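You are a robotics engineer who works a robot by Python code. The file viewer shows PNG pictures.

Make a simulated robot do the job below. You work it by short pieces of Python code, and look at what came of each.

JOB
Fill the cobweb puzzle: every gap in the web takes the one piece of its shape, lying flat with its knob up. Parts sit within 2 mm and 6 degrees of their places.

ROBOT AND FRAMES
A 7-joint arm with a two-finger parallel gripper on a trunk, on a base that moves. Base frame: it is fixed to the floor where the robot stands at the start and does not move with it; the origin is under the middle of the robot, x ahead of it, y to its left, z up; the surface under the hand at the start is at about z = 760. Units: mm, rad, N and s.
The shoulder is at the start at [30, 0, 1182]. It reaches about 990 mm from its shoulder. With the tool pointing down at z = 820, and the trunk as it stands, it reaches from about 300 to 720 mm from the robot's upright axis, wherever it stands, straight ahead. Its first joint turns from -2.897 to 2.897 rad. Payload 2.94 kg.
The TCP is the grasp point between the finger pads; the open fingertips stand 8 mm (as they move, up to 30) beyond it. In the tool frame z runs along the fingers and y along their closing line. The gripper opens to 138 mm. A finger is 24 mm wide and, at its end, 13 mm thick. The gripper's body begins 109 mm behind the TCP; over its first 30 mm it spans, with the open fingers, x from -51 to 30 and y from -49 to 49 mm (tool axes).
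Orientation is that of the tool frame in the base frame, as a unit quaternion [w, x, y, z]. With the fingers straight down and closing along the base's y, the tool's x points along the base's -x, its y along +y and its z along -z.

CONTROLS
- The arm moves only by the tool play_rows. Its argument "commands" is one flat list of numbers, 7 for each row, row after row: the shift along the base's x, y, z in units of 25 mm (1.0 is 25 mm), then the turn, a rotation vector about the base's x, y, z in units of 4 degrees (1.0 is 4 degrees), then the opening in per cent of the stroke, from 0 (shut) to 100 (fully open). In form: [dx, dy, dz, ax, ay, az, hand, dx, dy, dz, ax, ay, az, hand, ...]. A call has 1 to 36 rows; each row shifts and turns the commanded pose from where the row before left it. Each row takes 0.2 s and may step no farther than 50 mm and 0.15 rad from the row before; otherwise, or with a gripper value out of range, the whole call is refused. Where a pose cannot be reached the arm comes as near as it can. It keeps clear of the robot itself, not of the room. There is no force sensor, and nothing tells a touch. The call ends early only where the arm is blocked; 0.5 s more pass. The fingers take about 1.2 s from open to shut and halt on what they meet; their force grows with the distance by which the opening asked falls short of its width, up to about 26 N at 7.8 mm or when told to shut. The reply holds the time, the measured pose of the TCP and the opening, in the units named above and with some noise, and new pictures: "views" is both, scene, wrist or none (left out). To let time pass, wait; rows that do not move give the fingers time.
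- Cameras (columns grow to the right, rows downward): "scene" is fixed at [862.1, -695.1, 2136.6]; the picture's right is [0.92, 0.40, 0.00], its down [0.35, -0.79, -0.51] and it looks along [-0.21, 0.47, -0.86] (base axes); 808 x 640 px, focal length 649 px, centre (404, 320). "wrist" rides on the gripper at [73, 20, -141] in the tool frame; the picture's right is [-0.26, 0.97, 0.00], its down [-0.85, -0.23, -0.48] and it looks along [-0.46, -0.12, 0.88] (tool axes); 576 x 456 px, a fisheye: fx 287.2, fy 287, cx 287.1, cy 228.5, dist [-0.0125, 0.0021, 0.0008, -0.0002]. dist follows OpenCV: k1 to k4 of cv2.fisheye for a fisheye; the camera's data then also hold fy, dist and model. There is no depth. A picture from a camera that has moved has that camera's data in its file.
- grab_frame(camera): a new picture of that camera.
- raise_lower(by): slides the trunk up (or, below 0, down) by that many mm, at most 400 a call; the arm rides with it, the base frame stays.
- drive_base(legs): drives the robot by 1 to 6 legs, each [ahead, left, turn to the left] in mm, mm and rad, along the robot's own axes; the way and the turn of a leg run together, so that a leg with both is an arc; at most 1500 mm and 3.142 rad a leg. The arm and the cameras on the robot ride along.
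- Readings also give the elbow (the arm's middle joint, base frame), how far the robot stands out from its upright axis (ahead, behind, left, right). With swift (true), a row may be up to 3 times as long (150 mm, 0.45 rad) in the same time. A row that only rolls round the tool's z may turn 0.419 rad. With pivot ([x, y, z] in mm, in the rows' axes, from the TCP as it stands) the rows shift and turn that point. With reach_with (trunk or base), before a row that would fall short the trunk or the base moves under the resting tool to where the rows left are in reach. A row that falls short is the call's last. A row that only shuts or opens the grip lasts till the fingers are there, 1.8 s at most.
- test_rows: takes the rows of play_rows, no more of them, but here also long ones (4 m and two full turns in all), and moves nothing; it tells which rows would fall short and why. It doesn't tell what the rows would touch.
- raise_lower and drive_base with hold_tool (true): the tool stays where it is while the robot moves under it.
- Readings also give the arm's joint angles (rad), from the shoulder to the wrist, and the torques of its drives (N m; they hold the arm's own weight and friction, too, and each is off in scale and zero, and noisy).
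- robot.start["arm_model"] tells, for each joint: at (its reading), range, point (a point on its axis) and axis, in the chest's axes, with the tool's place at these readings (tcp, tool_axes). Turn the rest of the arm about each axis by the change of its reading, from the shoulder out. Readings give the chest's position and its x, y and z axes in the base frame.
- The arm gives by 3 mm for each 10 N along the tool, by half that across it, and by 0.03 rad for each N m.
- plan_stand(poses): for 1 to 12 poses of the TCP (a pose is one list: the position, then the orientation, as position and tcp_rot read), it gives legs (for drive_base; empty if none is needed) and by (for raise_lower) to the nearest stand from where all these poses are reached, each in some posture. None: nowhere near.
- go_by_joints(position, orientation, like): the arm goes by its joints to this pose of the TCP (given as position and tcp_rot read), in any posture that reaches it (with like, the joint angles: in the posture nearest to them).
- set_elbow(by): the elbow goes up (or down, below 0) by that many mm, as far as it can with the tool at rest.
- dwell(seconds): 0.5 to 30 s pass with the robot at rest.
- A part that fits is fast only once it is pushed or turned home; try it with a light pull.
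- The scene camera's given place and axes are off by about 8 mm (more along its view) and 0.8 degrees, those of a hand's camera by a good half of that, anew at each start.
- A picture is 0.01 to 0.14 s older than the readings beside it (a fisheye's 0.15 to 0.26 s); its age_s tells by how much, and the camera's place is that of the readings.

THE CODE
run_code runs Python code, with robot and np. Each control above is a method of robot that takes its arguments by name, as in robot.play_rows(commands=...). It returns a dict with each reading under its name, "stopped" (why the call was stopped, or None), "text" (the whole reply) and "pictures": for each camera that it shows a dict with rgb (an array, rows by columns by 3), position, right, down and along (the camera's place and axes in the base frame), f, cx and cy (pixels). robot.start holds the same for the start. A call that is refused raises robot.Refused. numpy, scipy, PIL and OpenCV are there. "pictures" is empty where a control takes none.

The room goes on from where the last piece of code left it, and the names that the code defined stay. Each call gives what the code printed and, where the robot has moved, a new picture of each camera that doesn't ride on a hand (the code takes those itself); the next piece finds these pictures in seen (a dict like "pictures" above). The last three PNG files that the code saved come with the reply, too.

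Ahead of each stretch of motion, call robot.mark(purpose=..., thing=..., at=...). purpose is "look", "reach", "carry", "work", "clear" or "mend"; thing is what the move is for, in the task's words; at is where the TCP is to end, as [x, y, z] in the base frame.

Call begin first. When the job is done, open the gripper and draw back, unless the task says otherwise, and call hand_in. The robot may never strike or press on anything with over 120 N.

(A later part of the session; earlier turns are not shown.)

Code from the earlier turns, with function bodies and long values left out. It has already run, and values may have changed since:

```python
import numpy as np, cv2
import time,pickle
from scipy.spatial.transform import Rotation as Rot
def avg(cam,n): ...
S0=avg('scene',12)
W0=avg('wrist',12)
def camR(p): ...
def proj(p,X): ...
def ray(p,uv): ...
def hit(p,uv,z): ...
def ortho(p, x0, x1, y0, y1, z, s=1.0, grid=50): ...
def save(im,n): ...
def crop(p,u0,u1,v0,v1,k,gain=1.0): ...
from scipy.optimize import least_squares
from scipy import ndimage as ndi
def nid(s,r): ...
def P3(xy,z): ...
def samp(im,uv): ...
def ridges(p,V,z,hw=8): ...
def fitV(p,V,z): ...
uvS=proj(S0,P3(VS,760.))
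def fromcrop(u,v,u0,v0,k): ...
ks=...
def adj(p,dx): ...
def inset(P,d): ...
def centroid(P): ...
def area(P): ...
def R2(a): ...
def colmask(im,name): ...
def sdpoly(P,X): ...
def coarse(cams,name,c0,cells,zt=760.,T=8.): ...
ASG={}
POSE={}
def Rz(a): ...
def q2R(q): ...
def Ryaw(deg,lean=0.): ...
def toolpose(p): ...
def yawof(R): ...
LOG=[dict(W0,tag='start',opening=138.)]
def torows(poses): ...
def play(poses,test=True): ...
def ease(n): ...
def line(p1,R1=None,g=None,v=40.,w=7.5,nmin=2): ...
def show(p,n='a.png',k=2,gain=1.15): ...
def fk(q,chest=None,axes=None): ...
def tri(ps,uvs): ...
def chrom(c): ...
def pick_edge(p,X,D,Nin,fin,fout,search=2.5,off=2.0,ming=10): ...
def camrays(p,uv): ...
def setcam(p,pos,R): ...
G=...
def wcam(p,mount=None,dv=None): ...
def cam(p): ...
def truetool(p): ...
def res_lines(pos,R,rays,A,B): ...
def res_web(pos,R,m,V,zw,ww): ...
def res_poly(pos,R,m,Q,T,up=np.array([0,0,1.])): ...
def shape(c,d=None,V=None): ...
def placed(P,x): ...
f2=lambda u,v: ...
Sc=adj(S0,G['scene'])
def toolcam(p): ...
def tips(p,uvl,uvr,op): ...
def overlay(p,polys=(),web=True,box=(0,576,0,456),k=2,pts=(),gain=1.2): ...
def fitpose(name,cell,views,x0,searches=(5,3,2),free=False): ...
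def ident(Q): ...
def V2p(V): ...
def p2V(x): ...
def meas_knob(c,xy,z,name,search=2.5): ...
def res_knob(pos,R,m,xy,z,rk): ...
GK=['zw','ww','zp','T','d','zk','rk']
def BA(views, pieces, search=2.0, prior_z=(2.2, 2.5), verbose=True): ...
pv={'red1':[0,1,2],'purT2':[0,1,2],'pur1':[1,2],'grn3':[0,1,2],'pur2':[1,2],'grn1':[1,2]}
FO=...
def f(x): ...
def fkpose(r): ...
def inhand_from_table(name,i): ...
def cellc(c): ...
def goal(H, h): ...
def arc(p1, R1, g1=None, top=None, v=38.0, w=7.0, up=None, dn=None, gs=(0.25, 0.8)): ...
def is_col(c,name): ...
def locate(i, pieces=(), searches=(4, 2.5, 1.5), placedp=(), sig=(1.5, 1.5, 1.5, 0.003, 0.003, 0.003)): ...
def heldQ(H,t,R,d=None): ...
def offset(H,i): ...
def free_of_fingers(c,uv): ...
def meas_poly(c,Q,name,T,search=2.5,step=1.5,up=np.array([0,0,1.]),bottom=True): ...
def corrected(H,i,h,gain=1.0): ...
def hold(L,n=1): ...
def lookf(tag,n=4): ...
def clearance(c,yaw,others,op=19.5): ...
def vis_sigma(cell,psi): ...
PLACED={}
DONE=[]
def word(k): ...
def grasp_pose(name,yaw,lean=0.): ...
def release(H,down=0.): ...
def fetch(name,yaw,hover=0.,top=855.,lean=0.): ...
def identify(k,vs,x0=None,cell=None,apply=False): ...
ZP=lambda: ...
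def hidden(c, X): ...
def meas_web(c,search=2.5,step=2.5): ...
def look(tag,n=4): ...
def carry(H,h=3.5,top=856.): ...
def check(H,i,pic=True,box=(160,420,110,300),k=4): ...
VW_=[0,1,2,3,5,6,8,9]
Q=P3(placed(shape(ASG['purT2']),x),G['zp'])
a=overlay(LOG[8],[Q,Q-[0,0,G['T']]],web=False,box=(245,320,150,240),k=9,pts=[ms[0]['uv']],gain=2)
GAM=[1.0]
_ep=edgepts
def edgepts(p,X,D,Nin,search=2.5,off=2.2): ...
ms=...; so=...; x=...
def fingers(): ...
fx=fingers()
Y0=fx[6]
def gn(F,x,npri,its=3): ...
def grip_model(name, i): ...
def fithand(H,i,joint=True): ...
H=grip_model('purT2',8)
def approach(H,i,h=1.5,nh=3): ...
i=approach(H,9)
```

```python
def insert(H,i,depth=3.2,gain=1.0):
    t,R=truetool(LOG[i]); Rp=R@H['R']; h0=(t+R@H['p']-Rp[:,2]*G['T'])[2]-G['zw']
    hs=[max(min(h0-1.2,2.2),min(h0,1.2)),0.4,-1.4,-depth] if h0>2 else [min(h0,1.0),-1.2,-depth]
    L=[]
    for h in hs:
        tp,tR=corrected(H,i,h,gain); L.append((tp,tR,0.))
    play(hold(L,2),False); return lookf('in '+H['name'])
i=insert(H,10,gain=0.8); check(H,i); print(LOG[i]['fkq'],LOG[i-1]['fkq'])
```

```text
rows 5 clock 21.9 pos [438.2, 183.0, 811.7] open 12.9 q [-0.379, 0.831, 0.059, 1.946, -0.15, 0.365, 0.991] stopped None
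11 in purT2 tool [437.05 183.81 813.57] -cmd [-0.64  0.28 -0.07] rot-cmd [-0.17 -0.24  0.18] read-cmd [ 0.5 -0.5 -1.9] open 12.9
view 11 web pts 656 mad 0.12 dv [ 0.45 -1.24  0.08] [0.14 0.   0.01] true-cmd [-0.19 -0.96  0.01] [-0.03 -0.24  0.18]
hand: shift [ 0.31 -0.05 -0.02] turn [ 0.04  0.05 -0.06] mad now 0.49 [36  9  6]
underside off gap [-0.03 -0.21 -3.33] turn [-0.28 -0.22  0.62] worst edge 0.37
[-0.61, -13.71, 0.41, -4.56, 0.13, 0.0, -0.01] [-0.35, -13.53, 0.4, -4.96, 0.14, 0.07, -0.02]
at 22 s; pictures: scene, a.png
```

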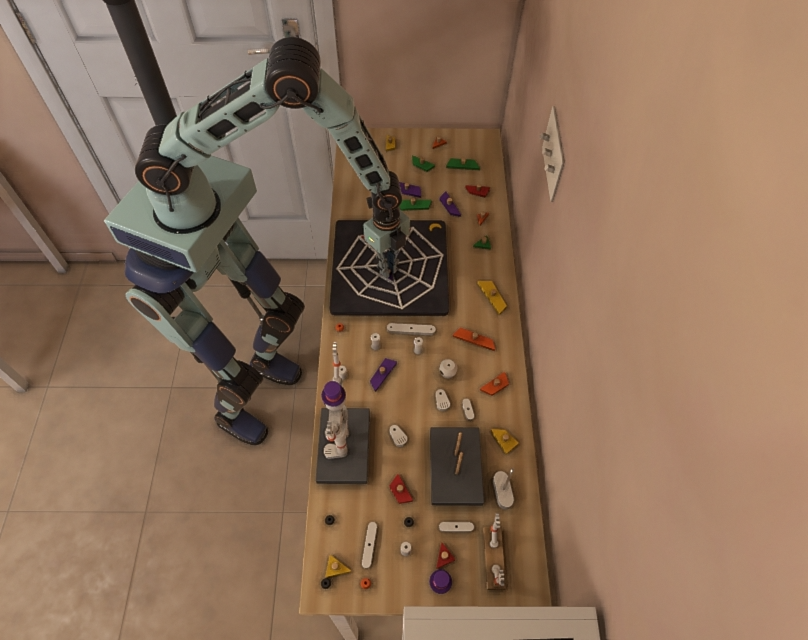

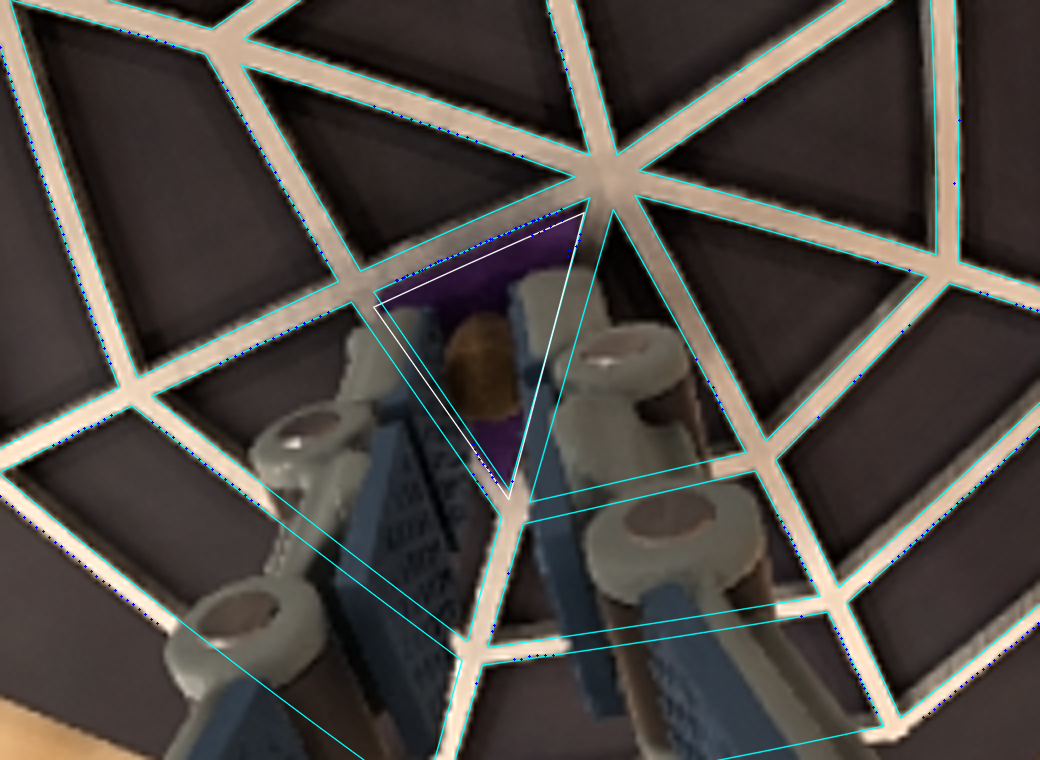

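```python
# refit the scene camera on what the wrist camera has measured
kk=['purT1','yel1','purT2','red1','grn3','grn1','orT1','pur2']
def f(x):
    c=adj(S0,x); r=[(proj(c,P3(G['V'],G['zw']-1.2))-uvS).ravel()/0.3]+[(proj(c,np.r_[POSE[k][:2],G['zk']])-ks[j])/0.6 for j,k in enumerate(kk) if k!='orT1']
    return np.r_[np.concatenate(r),x[:3]/6,x[3:]/0.009]
so=least_squares(f,G['scene']); print(so.x.round(4),np.std(so.fun)); Sold=Sc; Sc=adj(S0,so.x); G['scene']=so.x
for k in ['or1','pur3','or2','yel3','red3','redT','yelT']: POSE[k][:2]=hit(Sc,proj(Sold,np.r_[POSE[k][:2],762.5]),G['zp']-4.5)[:2]
ZT=G['zp']-G['T']
cor=hit(Sc,np.array([[338,128],[500,129],[552,612],[299,612.]]),ZT); print(cor.round(0))
e=cor[0]-cor[3]; TV=e[:2]/np.linalg.norm(e[:2]); TU=np.array([TV[1],-TV[0]]); UV=np.array([TU,TV]); print(TU,(cor[:,:2]@UV.T).round(0))
print('door foot',(hit(Sc,np.array([[110,253],[320,262.]]),0)[:,:2]@UV.T).round(0))
def onplane(c,uv,n,d):
    r=ray(c,np.array(uv,float)); t=(d-c['position'][:2]@n)/(r[:2]@n); X=c['position']+r*t; return np.r_[UV@X[:2],X[2]].round(0)
for v in (560,600,640): print('handle',[onplane(Sc,uv,TV,v) for uv in [(248,51),(290,50)]],'wall corner',[onplane(Sc,uv,TV,v) for uv in [(523,3),(506,122)]])
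for u in (800,830): print('hooks',[onplane(Sc,uv,TU,u) for uv in [(553,108),(552,198)]])
print({k:(UV@POSE[k][:2]).round(0).tolist() for k in POSE})
save(crop(S0,200,600,0,260,3,1.3),'a.png'); save(crop(S0,280,640,300,640,3,1.3),'b.png')
```

```text
[  0.6543 -12.5346   8.5753   0.0155   0.0012  -0.0063] 0.5957902397322145
[[  69.  634.  763.]
 [ 526.  830.  763.]
 [1063. -422.  763.]
 [ 608. -620.  763.]]
[0.9186486  0.39507564] [[ 314.  555.]
 [ 811.  555.]
 [ 810. -808.]
 [ 314. -809.]]
door foot [[-698.  656.]
 [ 174.  615.]]
handle [array([  90.,  560., 1027.]), array([ 205.,  560., 1030.])] wall corner [array([ 816.,  560., 1170.]), array([826., 560., 786.])]
handle [array([ 79., 600., 998.]), array([ 197.,  600., 1002.])] wall corner [array([ 824.,  600., 1145.]), array([835., 600., 751.])]
handle [array([ 68., 640., 969.]), array([189., 640., 973.])] wall corner [array([ 832.,  640., 1120.]), array([843., 640., 716.])]
hooks [array([ 800.,    8., 1305.]), array([ 800., -135., 1210.])]
hooks [array([ 830.,  112., 1217.]), array([ 830.,  -46., 1113.])]
{'purT1': [373.0, 464.0], 'yel1': [475.0, 485.0], 'orT1': [616.0, 486.0], 'grn1': [569.0, 400.0], 'grn2': [688.0, 401.0], 'purT2': [417.0, 357.0], 'pur1': [524.0, 300.0], 'red1': [399.0, 272.0], 'grn3': [542.0, 243.0], 'pur2': [643.0, 245.0], 'red2': [728.0, 298.0], 'orT2': [732.0, 197.0], 'grnT': [730.0, 107.0], 'yel2': [744.0, -61.0], 'or1': [692.0, -194.0], 'pur3': [466.0, -286.0], 'or2': [735.0, -316.0], 'yel3': [743.0, -454.0], 'red3': [510.0, -568.0], 'redT': [601.0, -706.0], 'yelT': [382.0, -729.0]}
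at 22 s; pictures: a.png, b.png
```

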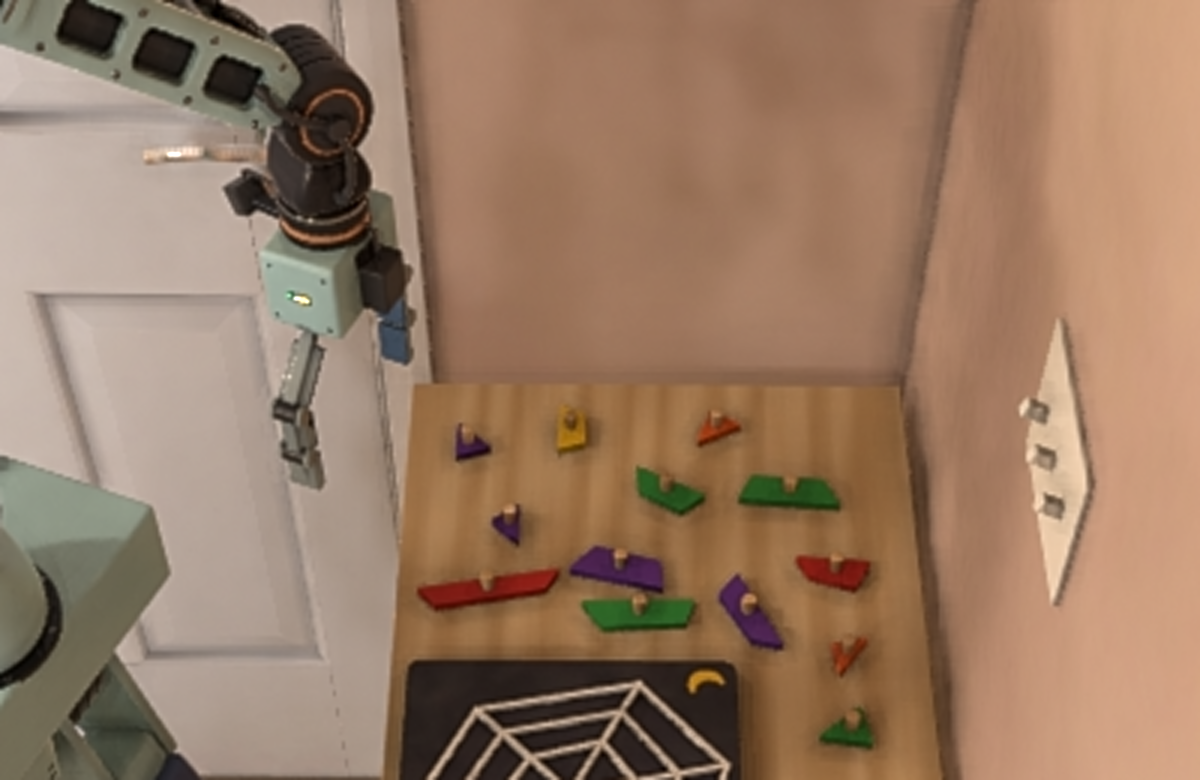

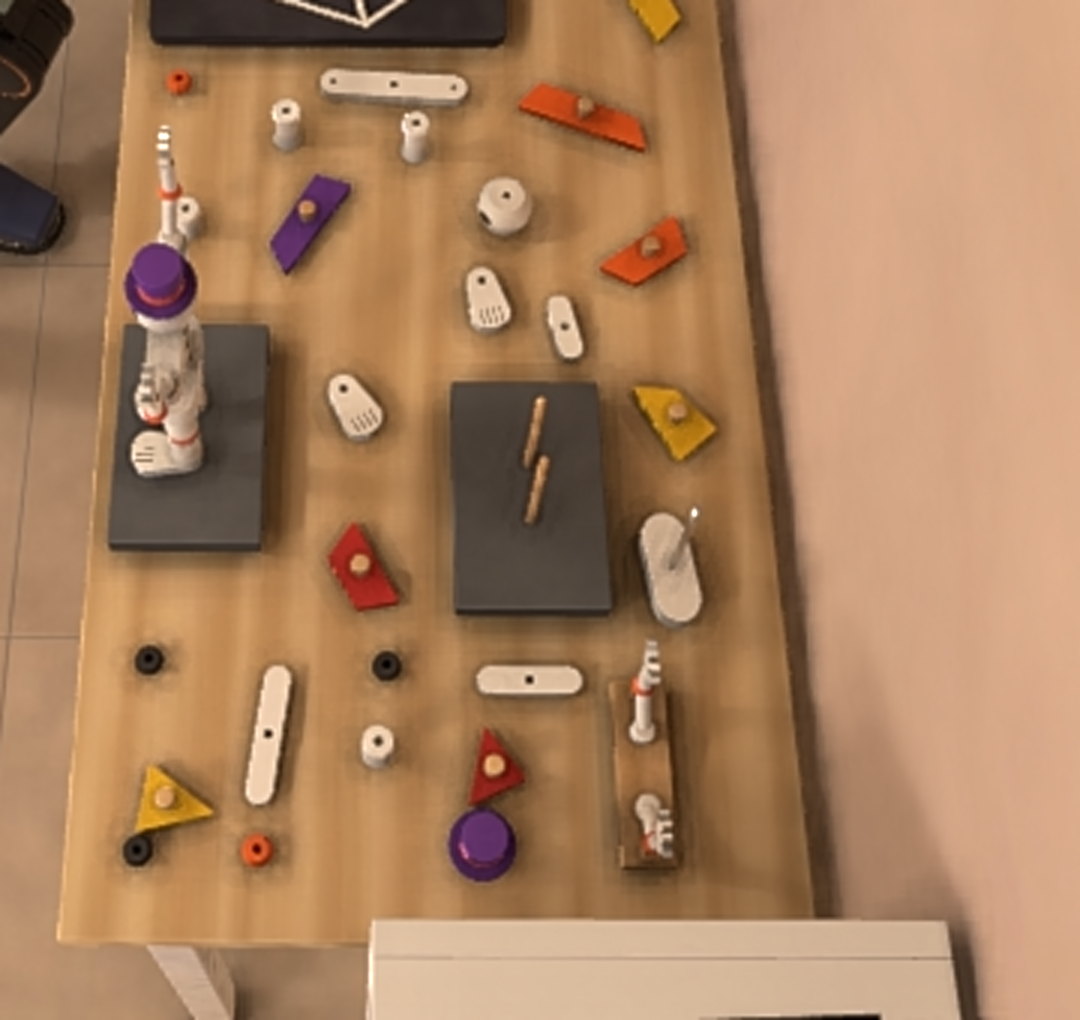

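```python
print('camera in scene picture',proj(Sc,W0['position']),proj(Sc,np.array([220.6,277,1082.])))
def fithand(H,i,joint=True):
    p=LOG[i]; c=cam(p); t,R=truetool(p); name=H['name']
    mk=lambda x:dict(H,p=H['p0']+H['R0']@x[:3],R=H['R0']@Rot.from_rotvec(x[3:]).as_matrix()); x=np.zeros(6)
    sig=np.array([0.6,0.6,0.15,0.004,0.004,0.03]) if joint else np.array([3,3,1,0.06,0.06,0.1])
    bot=(t+R@H['p0'])[2]-G['T']>G['zw']+(2 if len(PLACED)<6 else 5)
    for sr in ((2.5,1.5) if joint else (5,3,1.5)):
        m=meas_poly(c,heldQ(mk(x),t,R),name,G['T'],sr,1.0,bottom=bot)
        def F(x):
            h=mk(x); Q=heldQ(h,t,R); up=(R@h['R'])[:,2]
            return np.concatenate([res_poly(c['position'],camR(c),mm,Q,G['T'],up)/0.6 for mm in ([m,H['m0']] if joint else [m])]+[x/sig,[(h['p'][1]-Y0)/0.2]])
        x,f0=gn(F,x,7)
    H.update(mk(x)); H['m']=m; n=len(m['k'])
    print('hand: shift',x[:3].round(2),'turn',np.degrees(x[3:]).round(2),'mad now',round(0.89*np.median(np.abs(f0[:n])),2) if n else None,np.bincount(m['k']))
def ontable(): return [k for k in POSE if k not in DONE]
KNOWN=['purT1','yel1','grn1','grn2','pur1','grn3','pur2','red2','orT2','grnT','yel2']
def visible(i,ks,rmax=420):
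    c=cam(LOG[i]); out=[]
    for k in ks:
        X=np.r_[POSE[k][:2],G['zp']]; u=proj(c,X)
        if np.linalg.norm(X-c['position'])<rmax and 0<u[0]<576 and -10<u[1]<365 and np.hypot(u[0]-288,u[1]-228)<305: out.append(k)
    return out
def gripped(name,i):
    ks=visible(i,[k for k in KNOWN if k not in DONE and k!=name]); locate(i,ks)
    for k in ks: pv.setdefault(k,[]).append(i)
    H=grip_model(name,i); Q=heldQ(H,*truetool(LOG[i]))
    H['pic']=overlay(LOG[i],[Q,Q-[0,0,G['T']]],web=False,box=(190,390,120,290),k=4,pts=[H['m0']['uv']],gain=1.5); return H
def bothpics(H,i):
    b=overlay(LOG[i],[heldQ(H,*truetool(LOG[i]))],box=(190,390,120,290),k=4,pts=[H['m']['uv'],LOG[i]['mw']['uv']],gain=1.5)
    save(np.hstack([H['pic'],b]),'a.png')
release(H,1.4)
i=fetch('purT1',21); H=gripped('purT1',i); show(LOG[i],'b.png')
assert 11<LOG[i]['opening']<14.5
i=carry(H); check(H,i,False); bothpics(H,i); show(LOG[i],'c.png')
```

```text
camera in scene picture [284.36519343  72.32384351] [316.75355134 137.10723861]
rows 2 clock 22.5 pos [438.9, 182.6, 811.6] open 12.9 q [-0.379, 0.834, 0.059, 1.946, -0.15, 0.361, 0.991] stopped None
rows 1 clock 23.4 pos [438.9, 182.6, 811.6] open 19.5 q [-0.379, 0.834, 0.059, 1.946, -0.15, 0.361, 0.991] stopped None
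rows 26 clock 29.2 pos [159.9, 571.9, 800.3] open 12.8 q [-1.225, 1.098, 0.199, 1.358, -0.276, 0.71, 1.164] stopped None
12 grip purT1 tool [160.07 570.47 800.94] -cmd [ 0.96 -1.8  -0.31] rot-cmd [ 0.12 -0.1  -0.17] read-cmd [ 0.8 -0.4 -1. ] open 12.8
view 12 web pts 285 mad 0.11 dv [ 0.25 -0.12 -0.3 ] [ 0.16  0.04 -0.04] true-cmd [ 1.21 -1.92 -0.61] [ 0.28 -0.05 -0.2 ]
in hand [ 0.08  0.84 28.89] moved [ 0.52 -2.05] 0.68 mad 0.14 [41  3  9]
rows 24 clock 34.1 pos [464.5, 223.3, 820.1] open 12.8 q [-0.14, 0.927, 0.428, 1.792, -0.658, 0.567, -0.382] stopped None
13 over purT1 tool [465.88 222.6  820.59] -cmd [ 0.52 -0.22  0.31] rot-cmd [-0.12 -0.21 -0.13] read-cmd [-0.9  0.5 -0.2] open 12.8
view 13 web pts 568 mad 0.18 dv [ 0.86 -1.26 -0.09] [0.18 0.23 0.07] true-cmd [ 1.38 -1.48  0.22] [ 0.06  0.02 -0.06]
hand: shift [-0.18 -0.2   0.02] turn [ 0.01  0.   -0.16] mad now 0.85 [41  2  9]
underside off gap [ 1.19 -1.64  3.75] turn [ 0.07  0.02 -0.22] worst edge 1.48
at 34 s; pictures: scene, b.png, a.png, c.png
```

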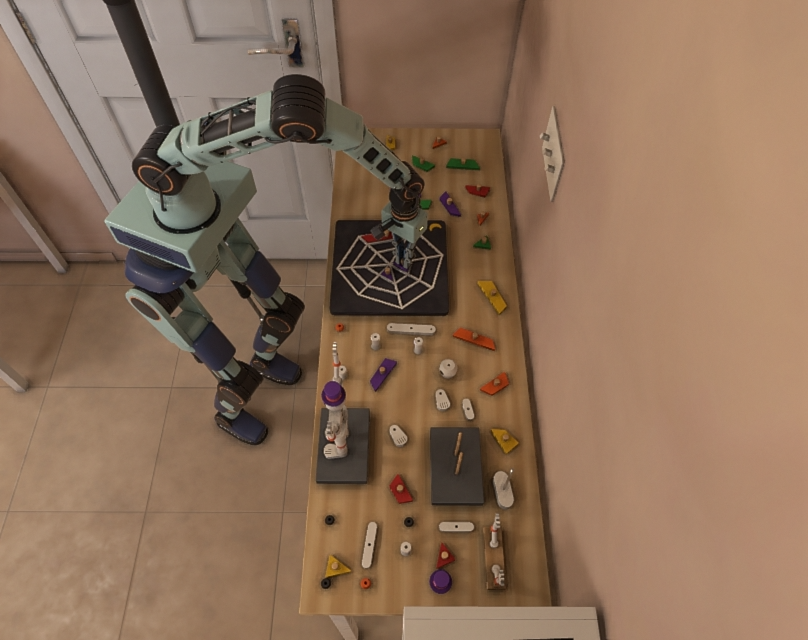

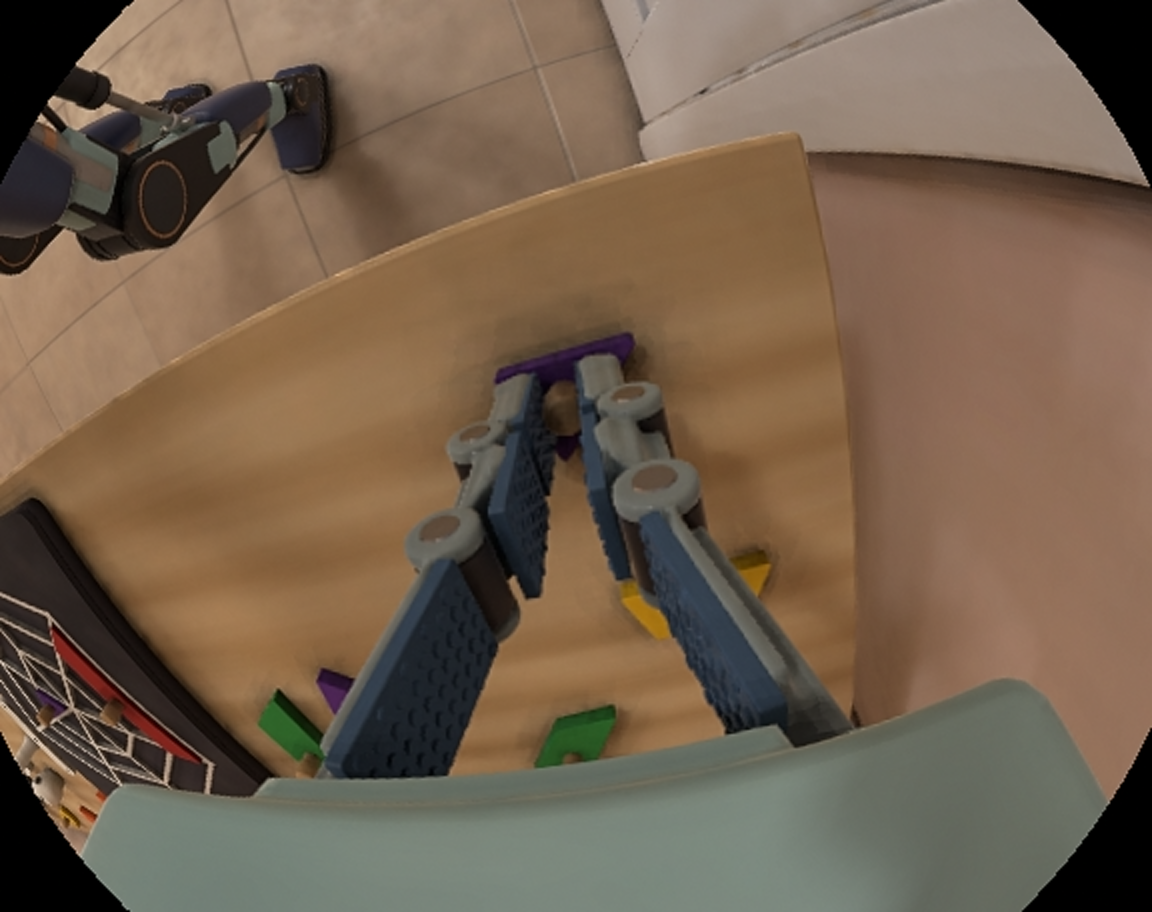

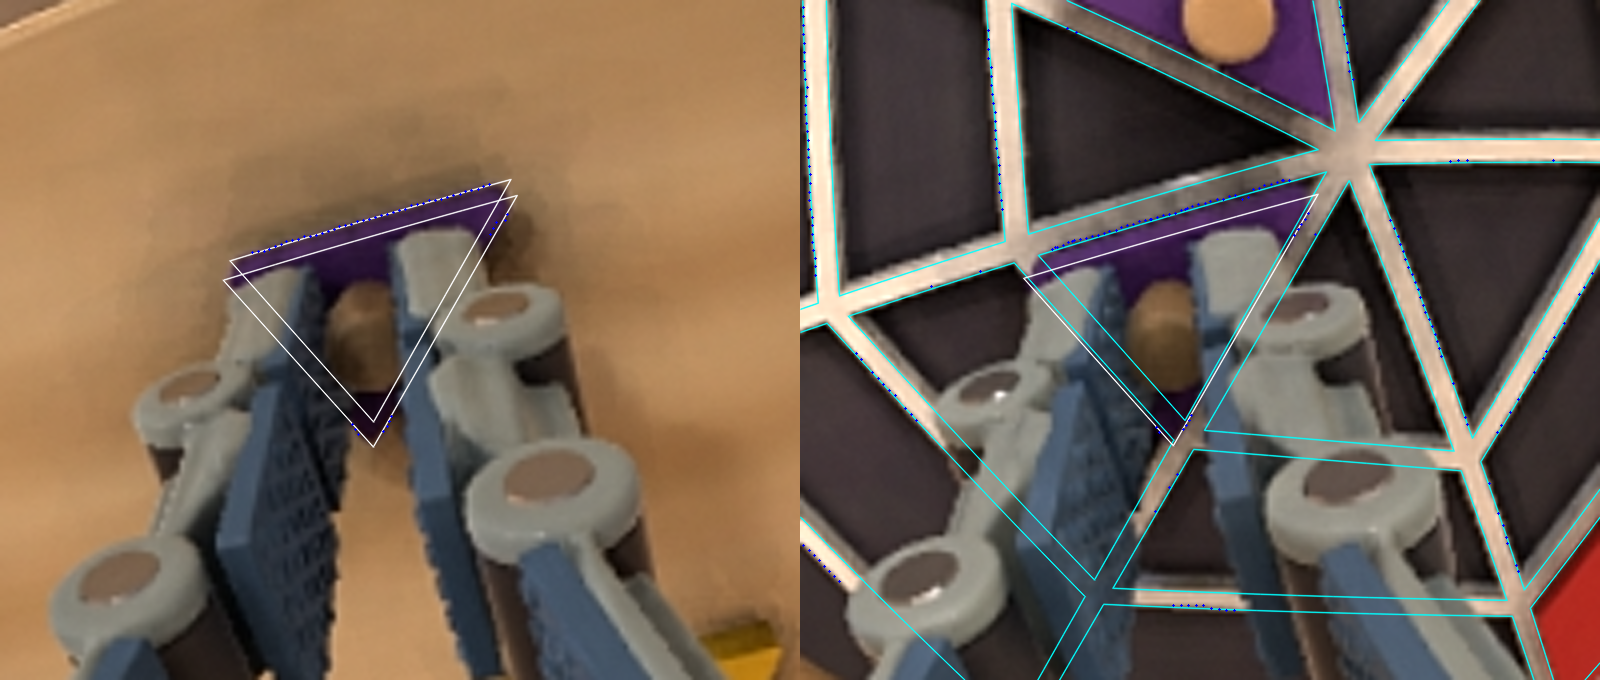

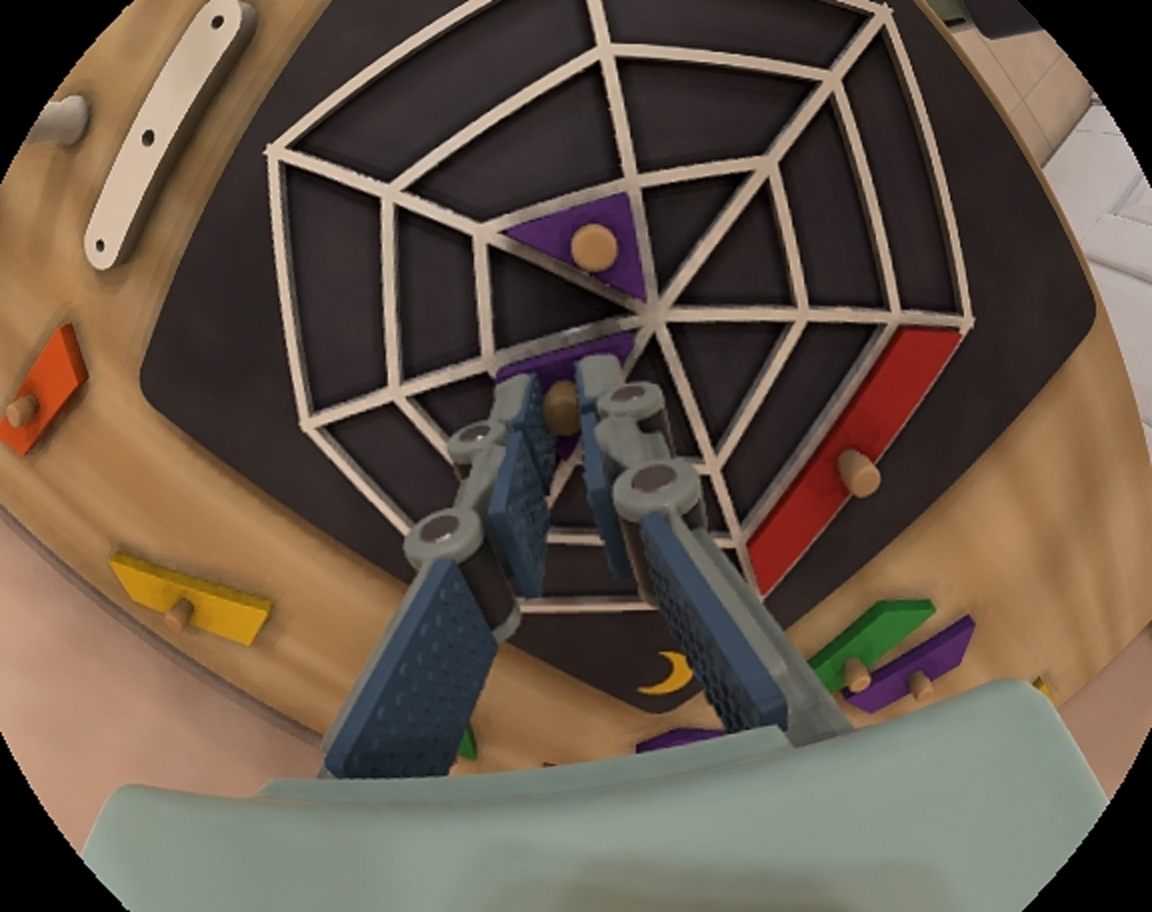

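```python
def fithand(H,i,joint=True):
    p=LOG[i]; c=cam(p); t,R=truetool(p); name=H['name']
    mk=lambda x:dict(H,p=H['p0']+H['R0']@x[:3],R=H['R0']@Rot.from_rotvec(x[3:]).as_matrix()); x=np.zeros(6)
    sig=np.array([0.4,0.4,0.15,0.004,0.004,0.02]) if joint else np.array([3,3,1,0.06,0.06,0.1])
    for sr in ((2.0,1.5) if joint else (5,3,1.5)):
        m=meas_poly(c,heldQ(mk(x),t,R),name,G['T'],sr,1.0,bottom=False)
        def F(x):
            h=mk(x); Q=heldQ(h,t,R); up=(R@h['R'])[:,2]
            return np.concatenate([res_poly(c['position'],camR(c),mm,Q,G['T'],up)/0.6 for mm in ([m,H['m0']] if joint else [m])]+[x/sig,[(h['p'][1]-Y0)/0.2]])
        x,f0=gn(F,x,7)
    H.update(mk(x)); H['m']=m; n=len(m['k'])
    print('hand: shift',x[:3].round(2),'turn',np.degrees(x[3:]).round(2),'mad now',round(0.89*np.median(np.abs(f0[:n])),2) if n else None,np.bincount(m['k']))
pv['yel2'].append(13); pv['grn3'].append(13)
VW_=[0,1,2,3,5,6,8,9,11,12,13]
BA(VW_,pv,2,verbose=False); BA(VW_,pv,1.5); fx=fingers(); Y0=fx[6]; print(fx.round(2))
pic=H['pic']; H=grip_model('purT1',12); H['pic']=pic; check(H,13,False)
i=insert(H,13); check(H,i,False); bothpics(H,i); print(LOG[i]['fkq'],LOG[i-1]['fkq'])
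```

```text
mount [-6.6888  0.7667  2.3345 -0.0047 -0.0035  0.0033] sd [0.4503 0.4479 2.4976 0.0005 0.0006 0.0016]
{'zw': (779.26, 2.53), 'ww': (3.95, 0.06), 'zp': (772.02, 2.54), 'T': (8.99, 0.07), 'd': (2.55, 0.02), 'zk': (788.0, 2.54), 'rk': (6.07, 0.1)}
web 3504 mad px 0.129
poly 4976 mad px 0.169
knob 194 mad px 0.154
0 [ 0.3  -0.07 -0.28] [ 0.   -0.05 -0.03] 675
1 [-0.51  0.89 -0.01] [-0.25  0.18  0.26] 579
2 [-0.97 -1.03  2.21] [-0.05  0.06  0.08] 213
3 [ 0.43 -0.82 -0.13] [ 0.08 -0.03 -0.19] 71
5 [-0.46  0.64 -0.93] [ 0.    0.01 -0.01] 335
6 [ 0.98  0.16 -0.3 ] [-0.01 -0.02  0.02] 334
8 [0.3  0.29 0.17] [0.09 0.05 0.02] 0
9 [-0.52  0.56 -0.9 ] [ 0.06 -0.07 -0.18] 384
11 [ 0.38 -0.65  0.24] [ 0.06 -0.02 -0.03] 393
12 [ 0.02  0.15 -0.23] [ 0.04  0.02 -0.02] 175
13 [ 0.07 -0.12  0.17] [0.06 0.08 0.07] 345
[ 4.17 25.36 26.6  11.93  1.01 -0.44  0.55]
in hand [ 0.47  0.57 28.69] moved [ 0.45 -2.16] 0.63 mad 0.14 [42  3  9]
view 13 web pts 559 mad 0.14 dv [ 0.08 -0.27  0.19] [0.16 0.09 0.04] true-cmd [ 0.6  -0.49  0.51] [ 0.04 -0.12 -0.1 ]
hand: shift [-0.02  0.    0.01] turn [ 0.01  0.   -0.  ] mad now 0.15 [0 2 9]
underside off gap [ 1.33 -1.3   3.84] turn [ 0.09 -0.01 -0.04] worst edge 1.08
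rows 6 clock 35.4 pos [463.8, 223.2, 812.9] open 12.8 q [-0.148, 0.941, 0.417, 1.791, -0.665, 0.553, -0.375] stopped None
14 in purT1 tool [463.95 224.72 813.41] -cmd [-0.08  0.53  0.18] rot-cmd [ 0.09 -0.17 -0.15] read-cmd [-0.2 -1.  -0.3] open 12.8
view 14 web pts 565 mad 0.14 dv [ 0.54 -1.5  -0.12] [0.01 0.1  0.02] true-cmd [ 0.46 -0.97  0.06] [ 0.1  -0.07 -0.13]
hand: shift [0.   0.01 0.02] turn [ 0.02 -0.01  0.01] mad now 0.21 [0 3 9]
underside off gap [-0.14 -0.43 -3.63] turn [ 0.07  0.04 -0.01] worst edge 0.45
[-0.62, -13.45, 2.43, -5.6, 0.06, 0.36, 0.07] [-0.12, -14.15, 3.16, -5.58, 0.16, 0.21, 0.01]
at 35 s; pictures: scene, a.png
```

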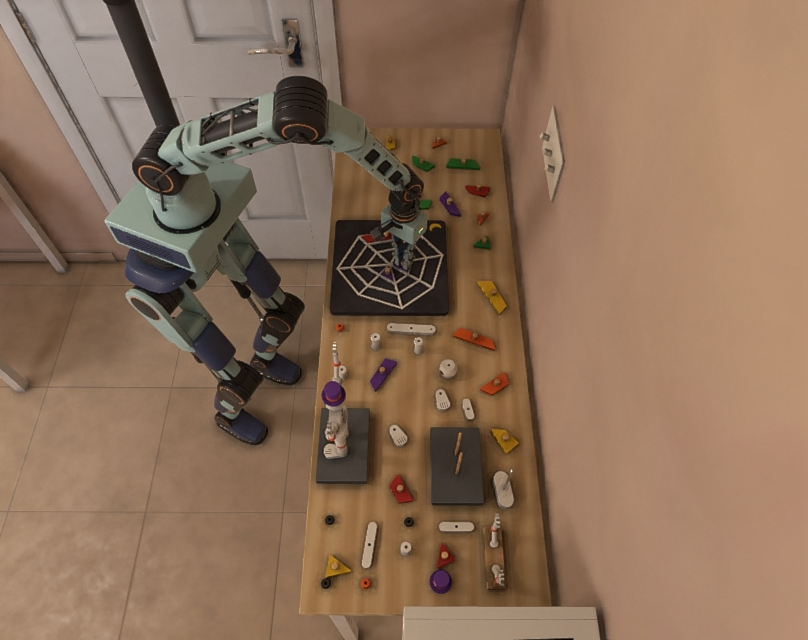

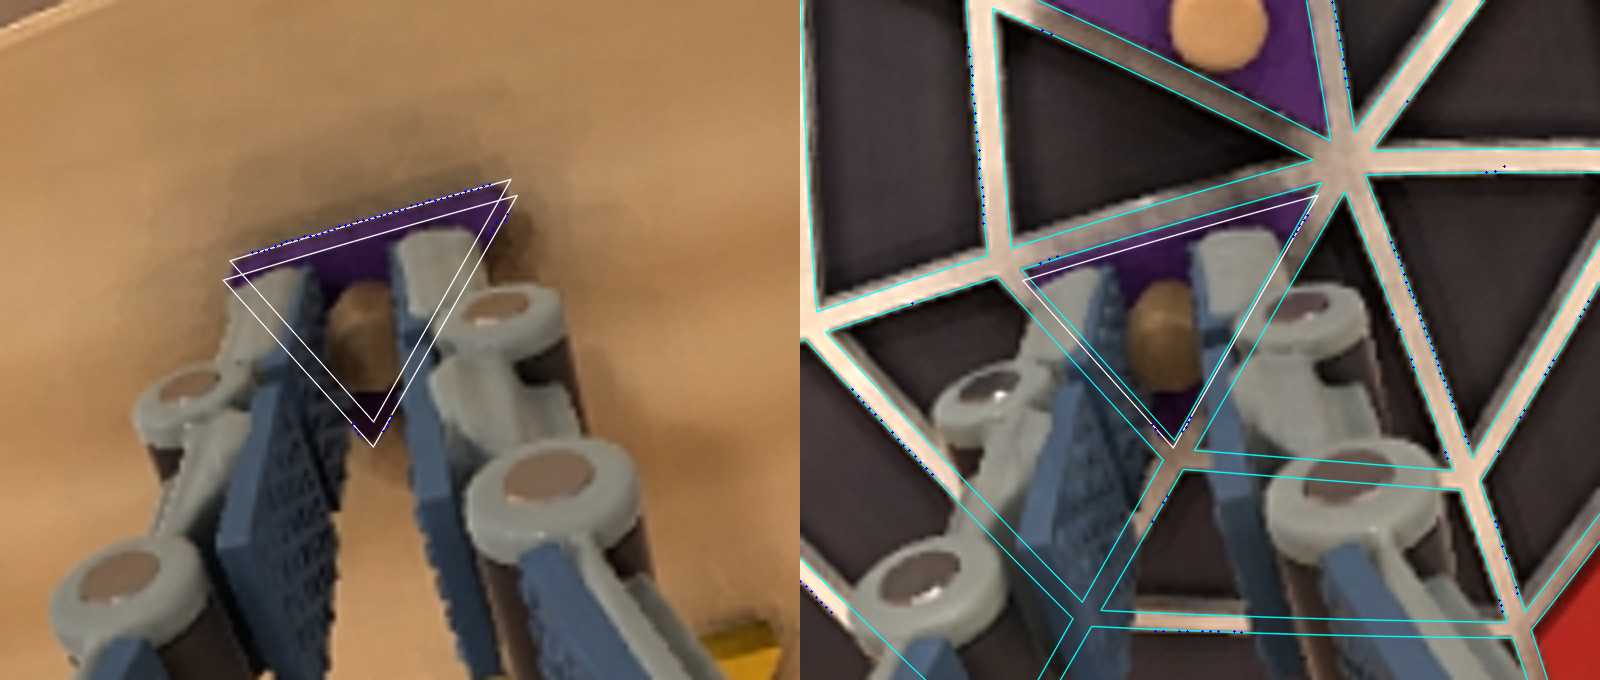

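```python
PEST={}   # name -> {view: (pose, information)}
def lm_meas(c,k,sr):
    Q=P3(placed(shape(ASG[k]),PLACED[k]),ZP()); u=proj(c,Q)
    if ((u[:,0]<0)|(u[:,0]>576)|(u[:,1]<0)|(u[:,1]>390)).all(): return None
    m=meas_poly(c,Q,k,G['T']-G['wh'],sr,1.5,bottom=False)
    if len(m['k'])==0: return None
    X=hit(c,m['uv'],ZP()); ok=~hidden(c,X)
    if c.get('heldQ') is not None: ok&=sdpoly(c['heldQ'][:,:2],hit(c,m['uv'],c['heldQ'][:,2].mean()-2)[:,:2])<-3
    m={a:v[ok] for a,v in m.items()}
    return m if len(m['k'])>5 else None
def lm_prior(k,skip=None):
    P=shape(ASG[k]); L=np.linalg.norm(P,axis=1).max(); I=np.diag([1/0.3**2,1/0.3**2,(L/0.3)**2]); b=I@np.r_[cellc(ASG[k]),0.]
    for v,(x,J) in PEST.get(k,{}).items():
        if v!=skip: I=I+J; b=b+J@x
    return np.linalg.solve(I,b),I
def locate(i,pieces=(),searches=(3.5,2,1.5),sig=(1.2,1.2,1.2,0.002,0.002,0.002),H=None,learn=True):
    p=LOG[i]; dv=p.get('dv',np.zeros(6)).copy(); T4=G['T']-G['wh']
    for sr in searches:
        p['dv']=dv; c=cam(p); c['heldQ']=None if H is None else heldQ(H,*truetool(p))
        mw=meas_web(c,sr,1.5); Qs={k:P3(placed(shape(ASG[k]),POSE[k]),G['zp']) for k in pieces}; mp={k:meas_poly(c,Qs[k],k,G['T'],sr) for k in pieces}
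        ml={k:lm_meas(c,k,sr) for k in p.get('placed',[])} if H is not None else {}; ml={k:m for k,m in ml.items() if m}
        pri={k:lm_prior(k,i) for k in ml}; xs={k:pri[k][0].copy() for k in ml}; Ps={k:shape(ASG[k]) for k in ml}; E=np.eye(6)*1e-5
        for it in range(3):
            Cs=[wcam(p,None,dv)]+[wcam(p,None,dv+e) for e in E]
            F=lambda C:np.concatenate([res_web(*C,mw,G['V'],G['zw'],G['ww'])/0.6]+[res_poly(*C,mp[k],Qs[k],G['T'])/0.6 for k in pieces])
            f0=F(Cs[0]); A=np.stack([(F(C)-f0)/1e-5 for C in Cs[1:]],1); w=1/(1+(f0/0.8)**2)
            Hh=A.T@(A*w[:,None])+np.diag(1/np.array(sig)**2); g=A.T@(w*f0)+dv/np.array(sig)**2; blk={}; allr=[f0]
            for k,m in ml.items():
                Fk=lambda C,x:res_poly(*C,m,P3(placed(Ps[k],x),ZP()),T4)/0.9
                r0=Fk(Cs[0],xs[k]); Ac=np.stack([(Fk(C,xs[k])-r0)/1e-5 for C in Cs[1:]],1); Ax=np.stack([(Fk(Cs[0],xs[k]+e)-r0)/1e-5 for e in np.eye(3)*1e-5],1); wk=1/(1+(r0/0.6)**2)
                Jx=Ax.T@(Ax*wk[:,None]); D=np.linalg.inv(Jx+pri[k][1]); B=Ac.T@(Ax*wk[:,None]); gx=Ax.T@(wk*r0)+pri[k][1]@(xs[k]-pri[k][0])
                Hh=Hh+Ac.T@(Ac*wk[:,None])-B@D@B.T; g=g+Ac.T@(wk*r0)-B@D@gx; blk[k]=(D,B,gx,Jx,Ax.T@(wk*r0),r0*0.9)
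            st=-np.linalg.solve(Hh,g); dv=dv+st; old={k:x.copy() for k,x in xs.items()}
            for k,(D,B,gx,Jx,gr,r0) in blk.items(): xs[k]=xs[k]-D@(gx+B.T@st)
    if learn:
        for k,(D,B,gx,Jx,gr,r0) in blk.items():
            Jr=Jx+np.diag([0.05,0.05,50.]); PEST.setdefault(k,{})[i]=(old[k]-np.linalg.solve(Jr,gr+B.T@st),Jx*0.3); PLACED[k]=lm_prior(k)[0]
    p['dv']=dv; p['mw']=mw; p['ml']=ml; t,R=truetool(p); C=np.linalg.inv(Hh)
    print('view',i,'web pts',len(mw['k']),'mad',round(0.89*np.median(np.abs(f0)),2) if len(f0) else None,'lm pts',sum(len(m['k']) for m in ml.values()),'mad',round(1.48*np.median(np.abs(np.concatenate([b[5] for b in blk.values()]))),2) if blk else None,'dv',dv[:3].round(2),np.degrees(dv[3:]).round(2),'true-cmd',(t-p['cmd'][0]).round(2),np.degrees(Rot.from_matrix(R@p['cmd'][1].T).as_rotvec()).round(2))
def check(H,i,pic=False):
    locate(i,H=H); fithand(H,i); return offset(H,i)
def bothpics(H,i):
    b=overlay(LOG[i],[heldQ(H,*truetool(LOG[i]))],box=(190,390,120,290),k=4,pts=[H['m']['uv'],LOG[i]['mw']['uv']]+[m['uv'] for m in LOG[i].get('ml',{}).values()],gain=1.5)
    save(np.hstack([H['pic'],b]),'a.png')
t=time.time(); check(H,13); check(H,14); print(time.time()-t)
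def report():
    for k in PLACED: print(k,(PLACED[k][:2]-cellc(ASG[k])).round(2),round(np.degrees(PLACED[k][2]),2),end=' | ')
    print()
report()
Q=identify('or1',[13]); identify('yel2',[13,9])
save(overlay(LOG[13],[P3(Q,G['zp'])],web=False,box=(0,150,130,340),k=5),'a.png')
```

```text
view 13 web pts 559 mad 0.14 lm pts 222 mad 0.34 dv [ 0.06 -0.23  0.19] [0.13 0.08 0.05] true-cmd [ 0.58 -0.45  0.5 ] [ 0.01 -0.13 -0.08]
hand: shift [-0.02  0.    0.01] turn [ 0.01  0.   -0.  ] mad now 0.15 [0 2 9]
underside off gap [ 1.32 -1.28  3.84] turn [ 0.06 -0.02 -0.02] worst edge 1.06
view 14 web pts 566 mad 0.13 lm pts 224 mad 0.42 dv [ 0.55 -1.52 -0.12] [0.02 0.1  0.02] true-cmd [ 0.47 -0.99  0.06] [ 0.12 -0.07 -0.12]
hand: shift [0.   0.01 0.02] turn [ 0.02 -0.01  0.01] mad now 0.21 [0 3 9]
underside off gap [-0.14 -0.44 -3.64] turn [ 0.09  0.04 -0.01] worst edge 0.46
1.7734484672546387
red1 [0.19 0.09] -0.08 | purT2 [ 0.03 -0.39] -0.14 | 
or1 (1, 2) [ 29.  110.8  27.6  85. ] rms 0.09 [((1, 2), 0.6, 95), ((6, 2), 3.7, -150), ((3, 2), 4.6, -3)] [707.7   98.44   1.65] [32 42  6 53]
yel2 (6, 2) [ 37.9 112.   30.3  82.9] rms 0.23 [((6, 2), 0.3, 166), ((1, 2), 3.6, 51), ((3, 2), 4.9, -47)] [707.83 237.38   2.9 ] [ 61 262  16  73]
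at 35 s; pictures: a.png
```

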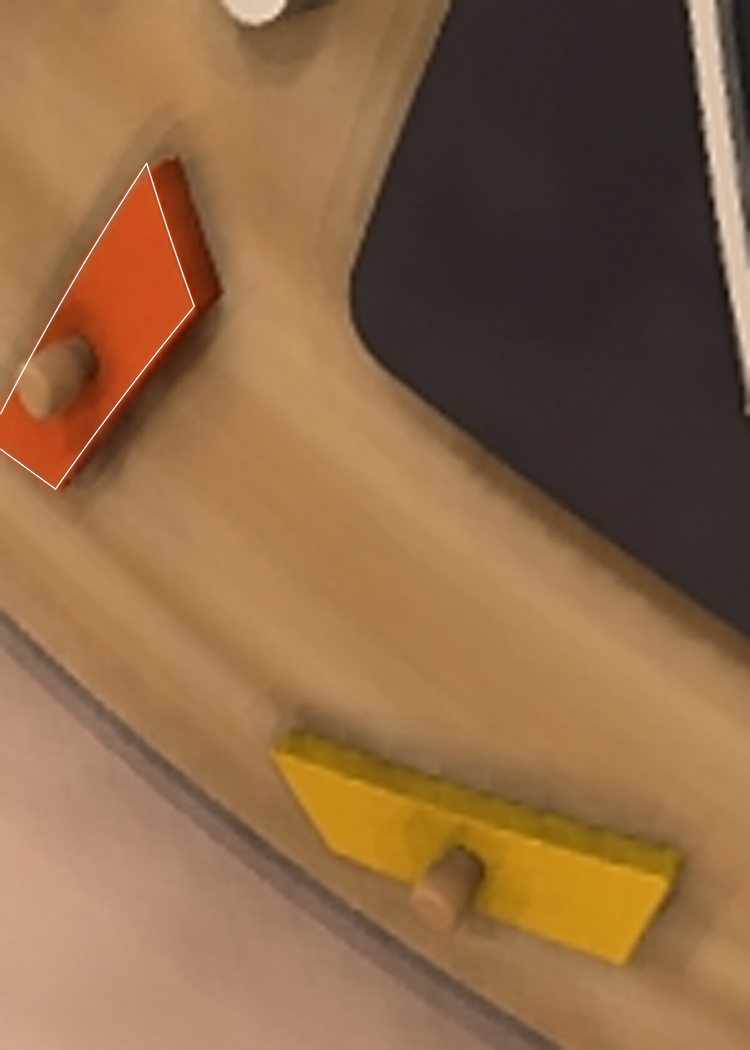

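```python
identify('or1',[13],apply=True); KNOWN.append('or1')
def slip(H,i0,i):
    # shift of the knob between two pictures (pixels), as a check that the piece has not slid
    a=np.asarray(LOG[i0]['rgb'],np.float32); b=np.asarray(LOG[i]['rgb'],np.float32); c=toolcam(LOG[i]); u=np.round(proj(c,H['p']+H['R'][:,2]*8)).astype(int)
    return np.hstack([crop(LOG[j],u[0]-22,u[0]+22,u[1]-28,u[1]+28,6,2.2) for j in (i0,i)])
def cycle(name,yaw,lean=0.,top=856.,down=None):
    global H
    e,_,_=offset(H,len(LOG)-1); assert e[2]<-1.5
    release(H,max(0,4.7+e[2]) if 4.7+e[2]>0.5 else 0)
    i=fetch(name,yaw,top=top,lean=lean); H=gripped(name,i); H['i0']=i; show(LOG[i],'b.png')
    assert 11<LOG[i]['opening']<14.5
    j=carry(H,top=top); check(H,j); bothpics(H,j); show(LOG[j],'c.png'); return j
j=cycle('or1',85)
```

```text
or1 (1, 2) [ 29.  110.8  27.6  85. ] rms 0.09 [((1, 2), 0.6, 95), ((6, 2), 3.7, -150), ((3, 2), 4.6, -3)] [707.7   98.44   1.65] [32 42  6 53]
underside off gap [-0.14 -0.44 -3.64] turn [ 0.09  0.04 -0.01] worst edge 0.46
rows 2 clock 35.9 pos [464.1, 223.5, 811.6] open 12.8 q [-0.152, 0.944, 0.415, 1.791, -0.667, 0.553, -0.374] stopped None
rows 1 clock 36.5 pos [464.1, 223.4, 811.5] open 19.1 q [-0.15, 0.944, 0.415, 1.791, -0.667, 0.552, -0.374] stopped None
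rows 19 clock 41.2 pos [709.8, 97.3, 800.1] open 13.0 q [0.021, 1.457, 0.539, 0.646, -0.597, 1.138, -1.155] stopped None
15 grip or1 tool [707.72  97.19 799.98] -cmd [-0.46 -0.51 -1.54] rot-cmd [-0.01  0.23 -0.11] read-cmd [ 1.6 -0.4 -1.4] open 13.0
view 15 web pts 503 mad 0.12 lm pts 0 mad None dv [1.23 0.06 0.43] [ 0.06  0.04 -0.09] true-cmd [ 0.77 -0.45 -1.11] [ 0.05  0.27 -0.2 ]
in hand [-1.47  0.72 28.4 ] moved [0.54 0.36] -0.32 mad 0.14 [ 23 148  17  11]
rows 25 clock 46.3 pos [326.4, 209.6, 820.8] open 13.0 q [-0.564, 0.721, 0.054, 2.238, -0.183, 0.185, 0.944] stopped None
16 over or1 tool [326.55 207.8  820.59] -cmd [ 0.96 -0.44  0.44] rot-cmd [-0.02  0.05  0.33] read-cmd [0.8 1.4 0.7] open 13.0
view 16 web pts 469 mad 0.16 lm pts 219 mad 0.62 dv [-0.84  0.5   0.06] [-0.   -0.13 -0.07] true-cmd [0.12 0.06 0.5 ] [-0.02 -0.08  0.26]
hand: shift [ 0.01 -0.04  0.06] turn [-0.03 -0.13 -0.03] mad now 0.24 [23 39 17 10]
underside off gap [0.2  0.01 4.06] turn [-0.05 -0.21  0.23] worst edge 0.37
at 46 s; pictures: scene, b.png, a.png, c.png
```

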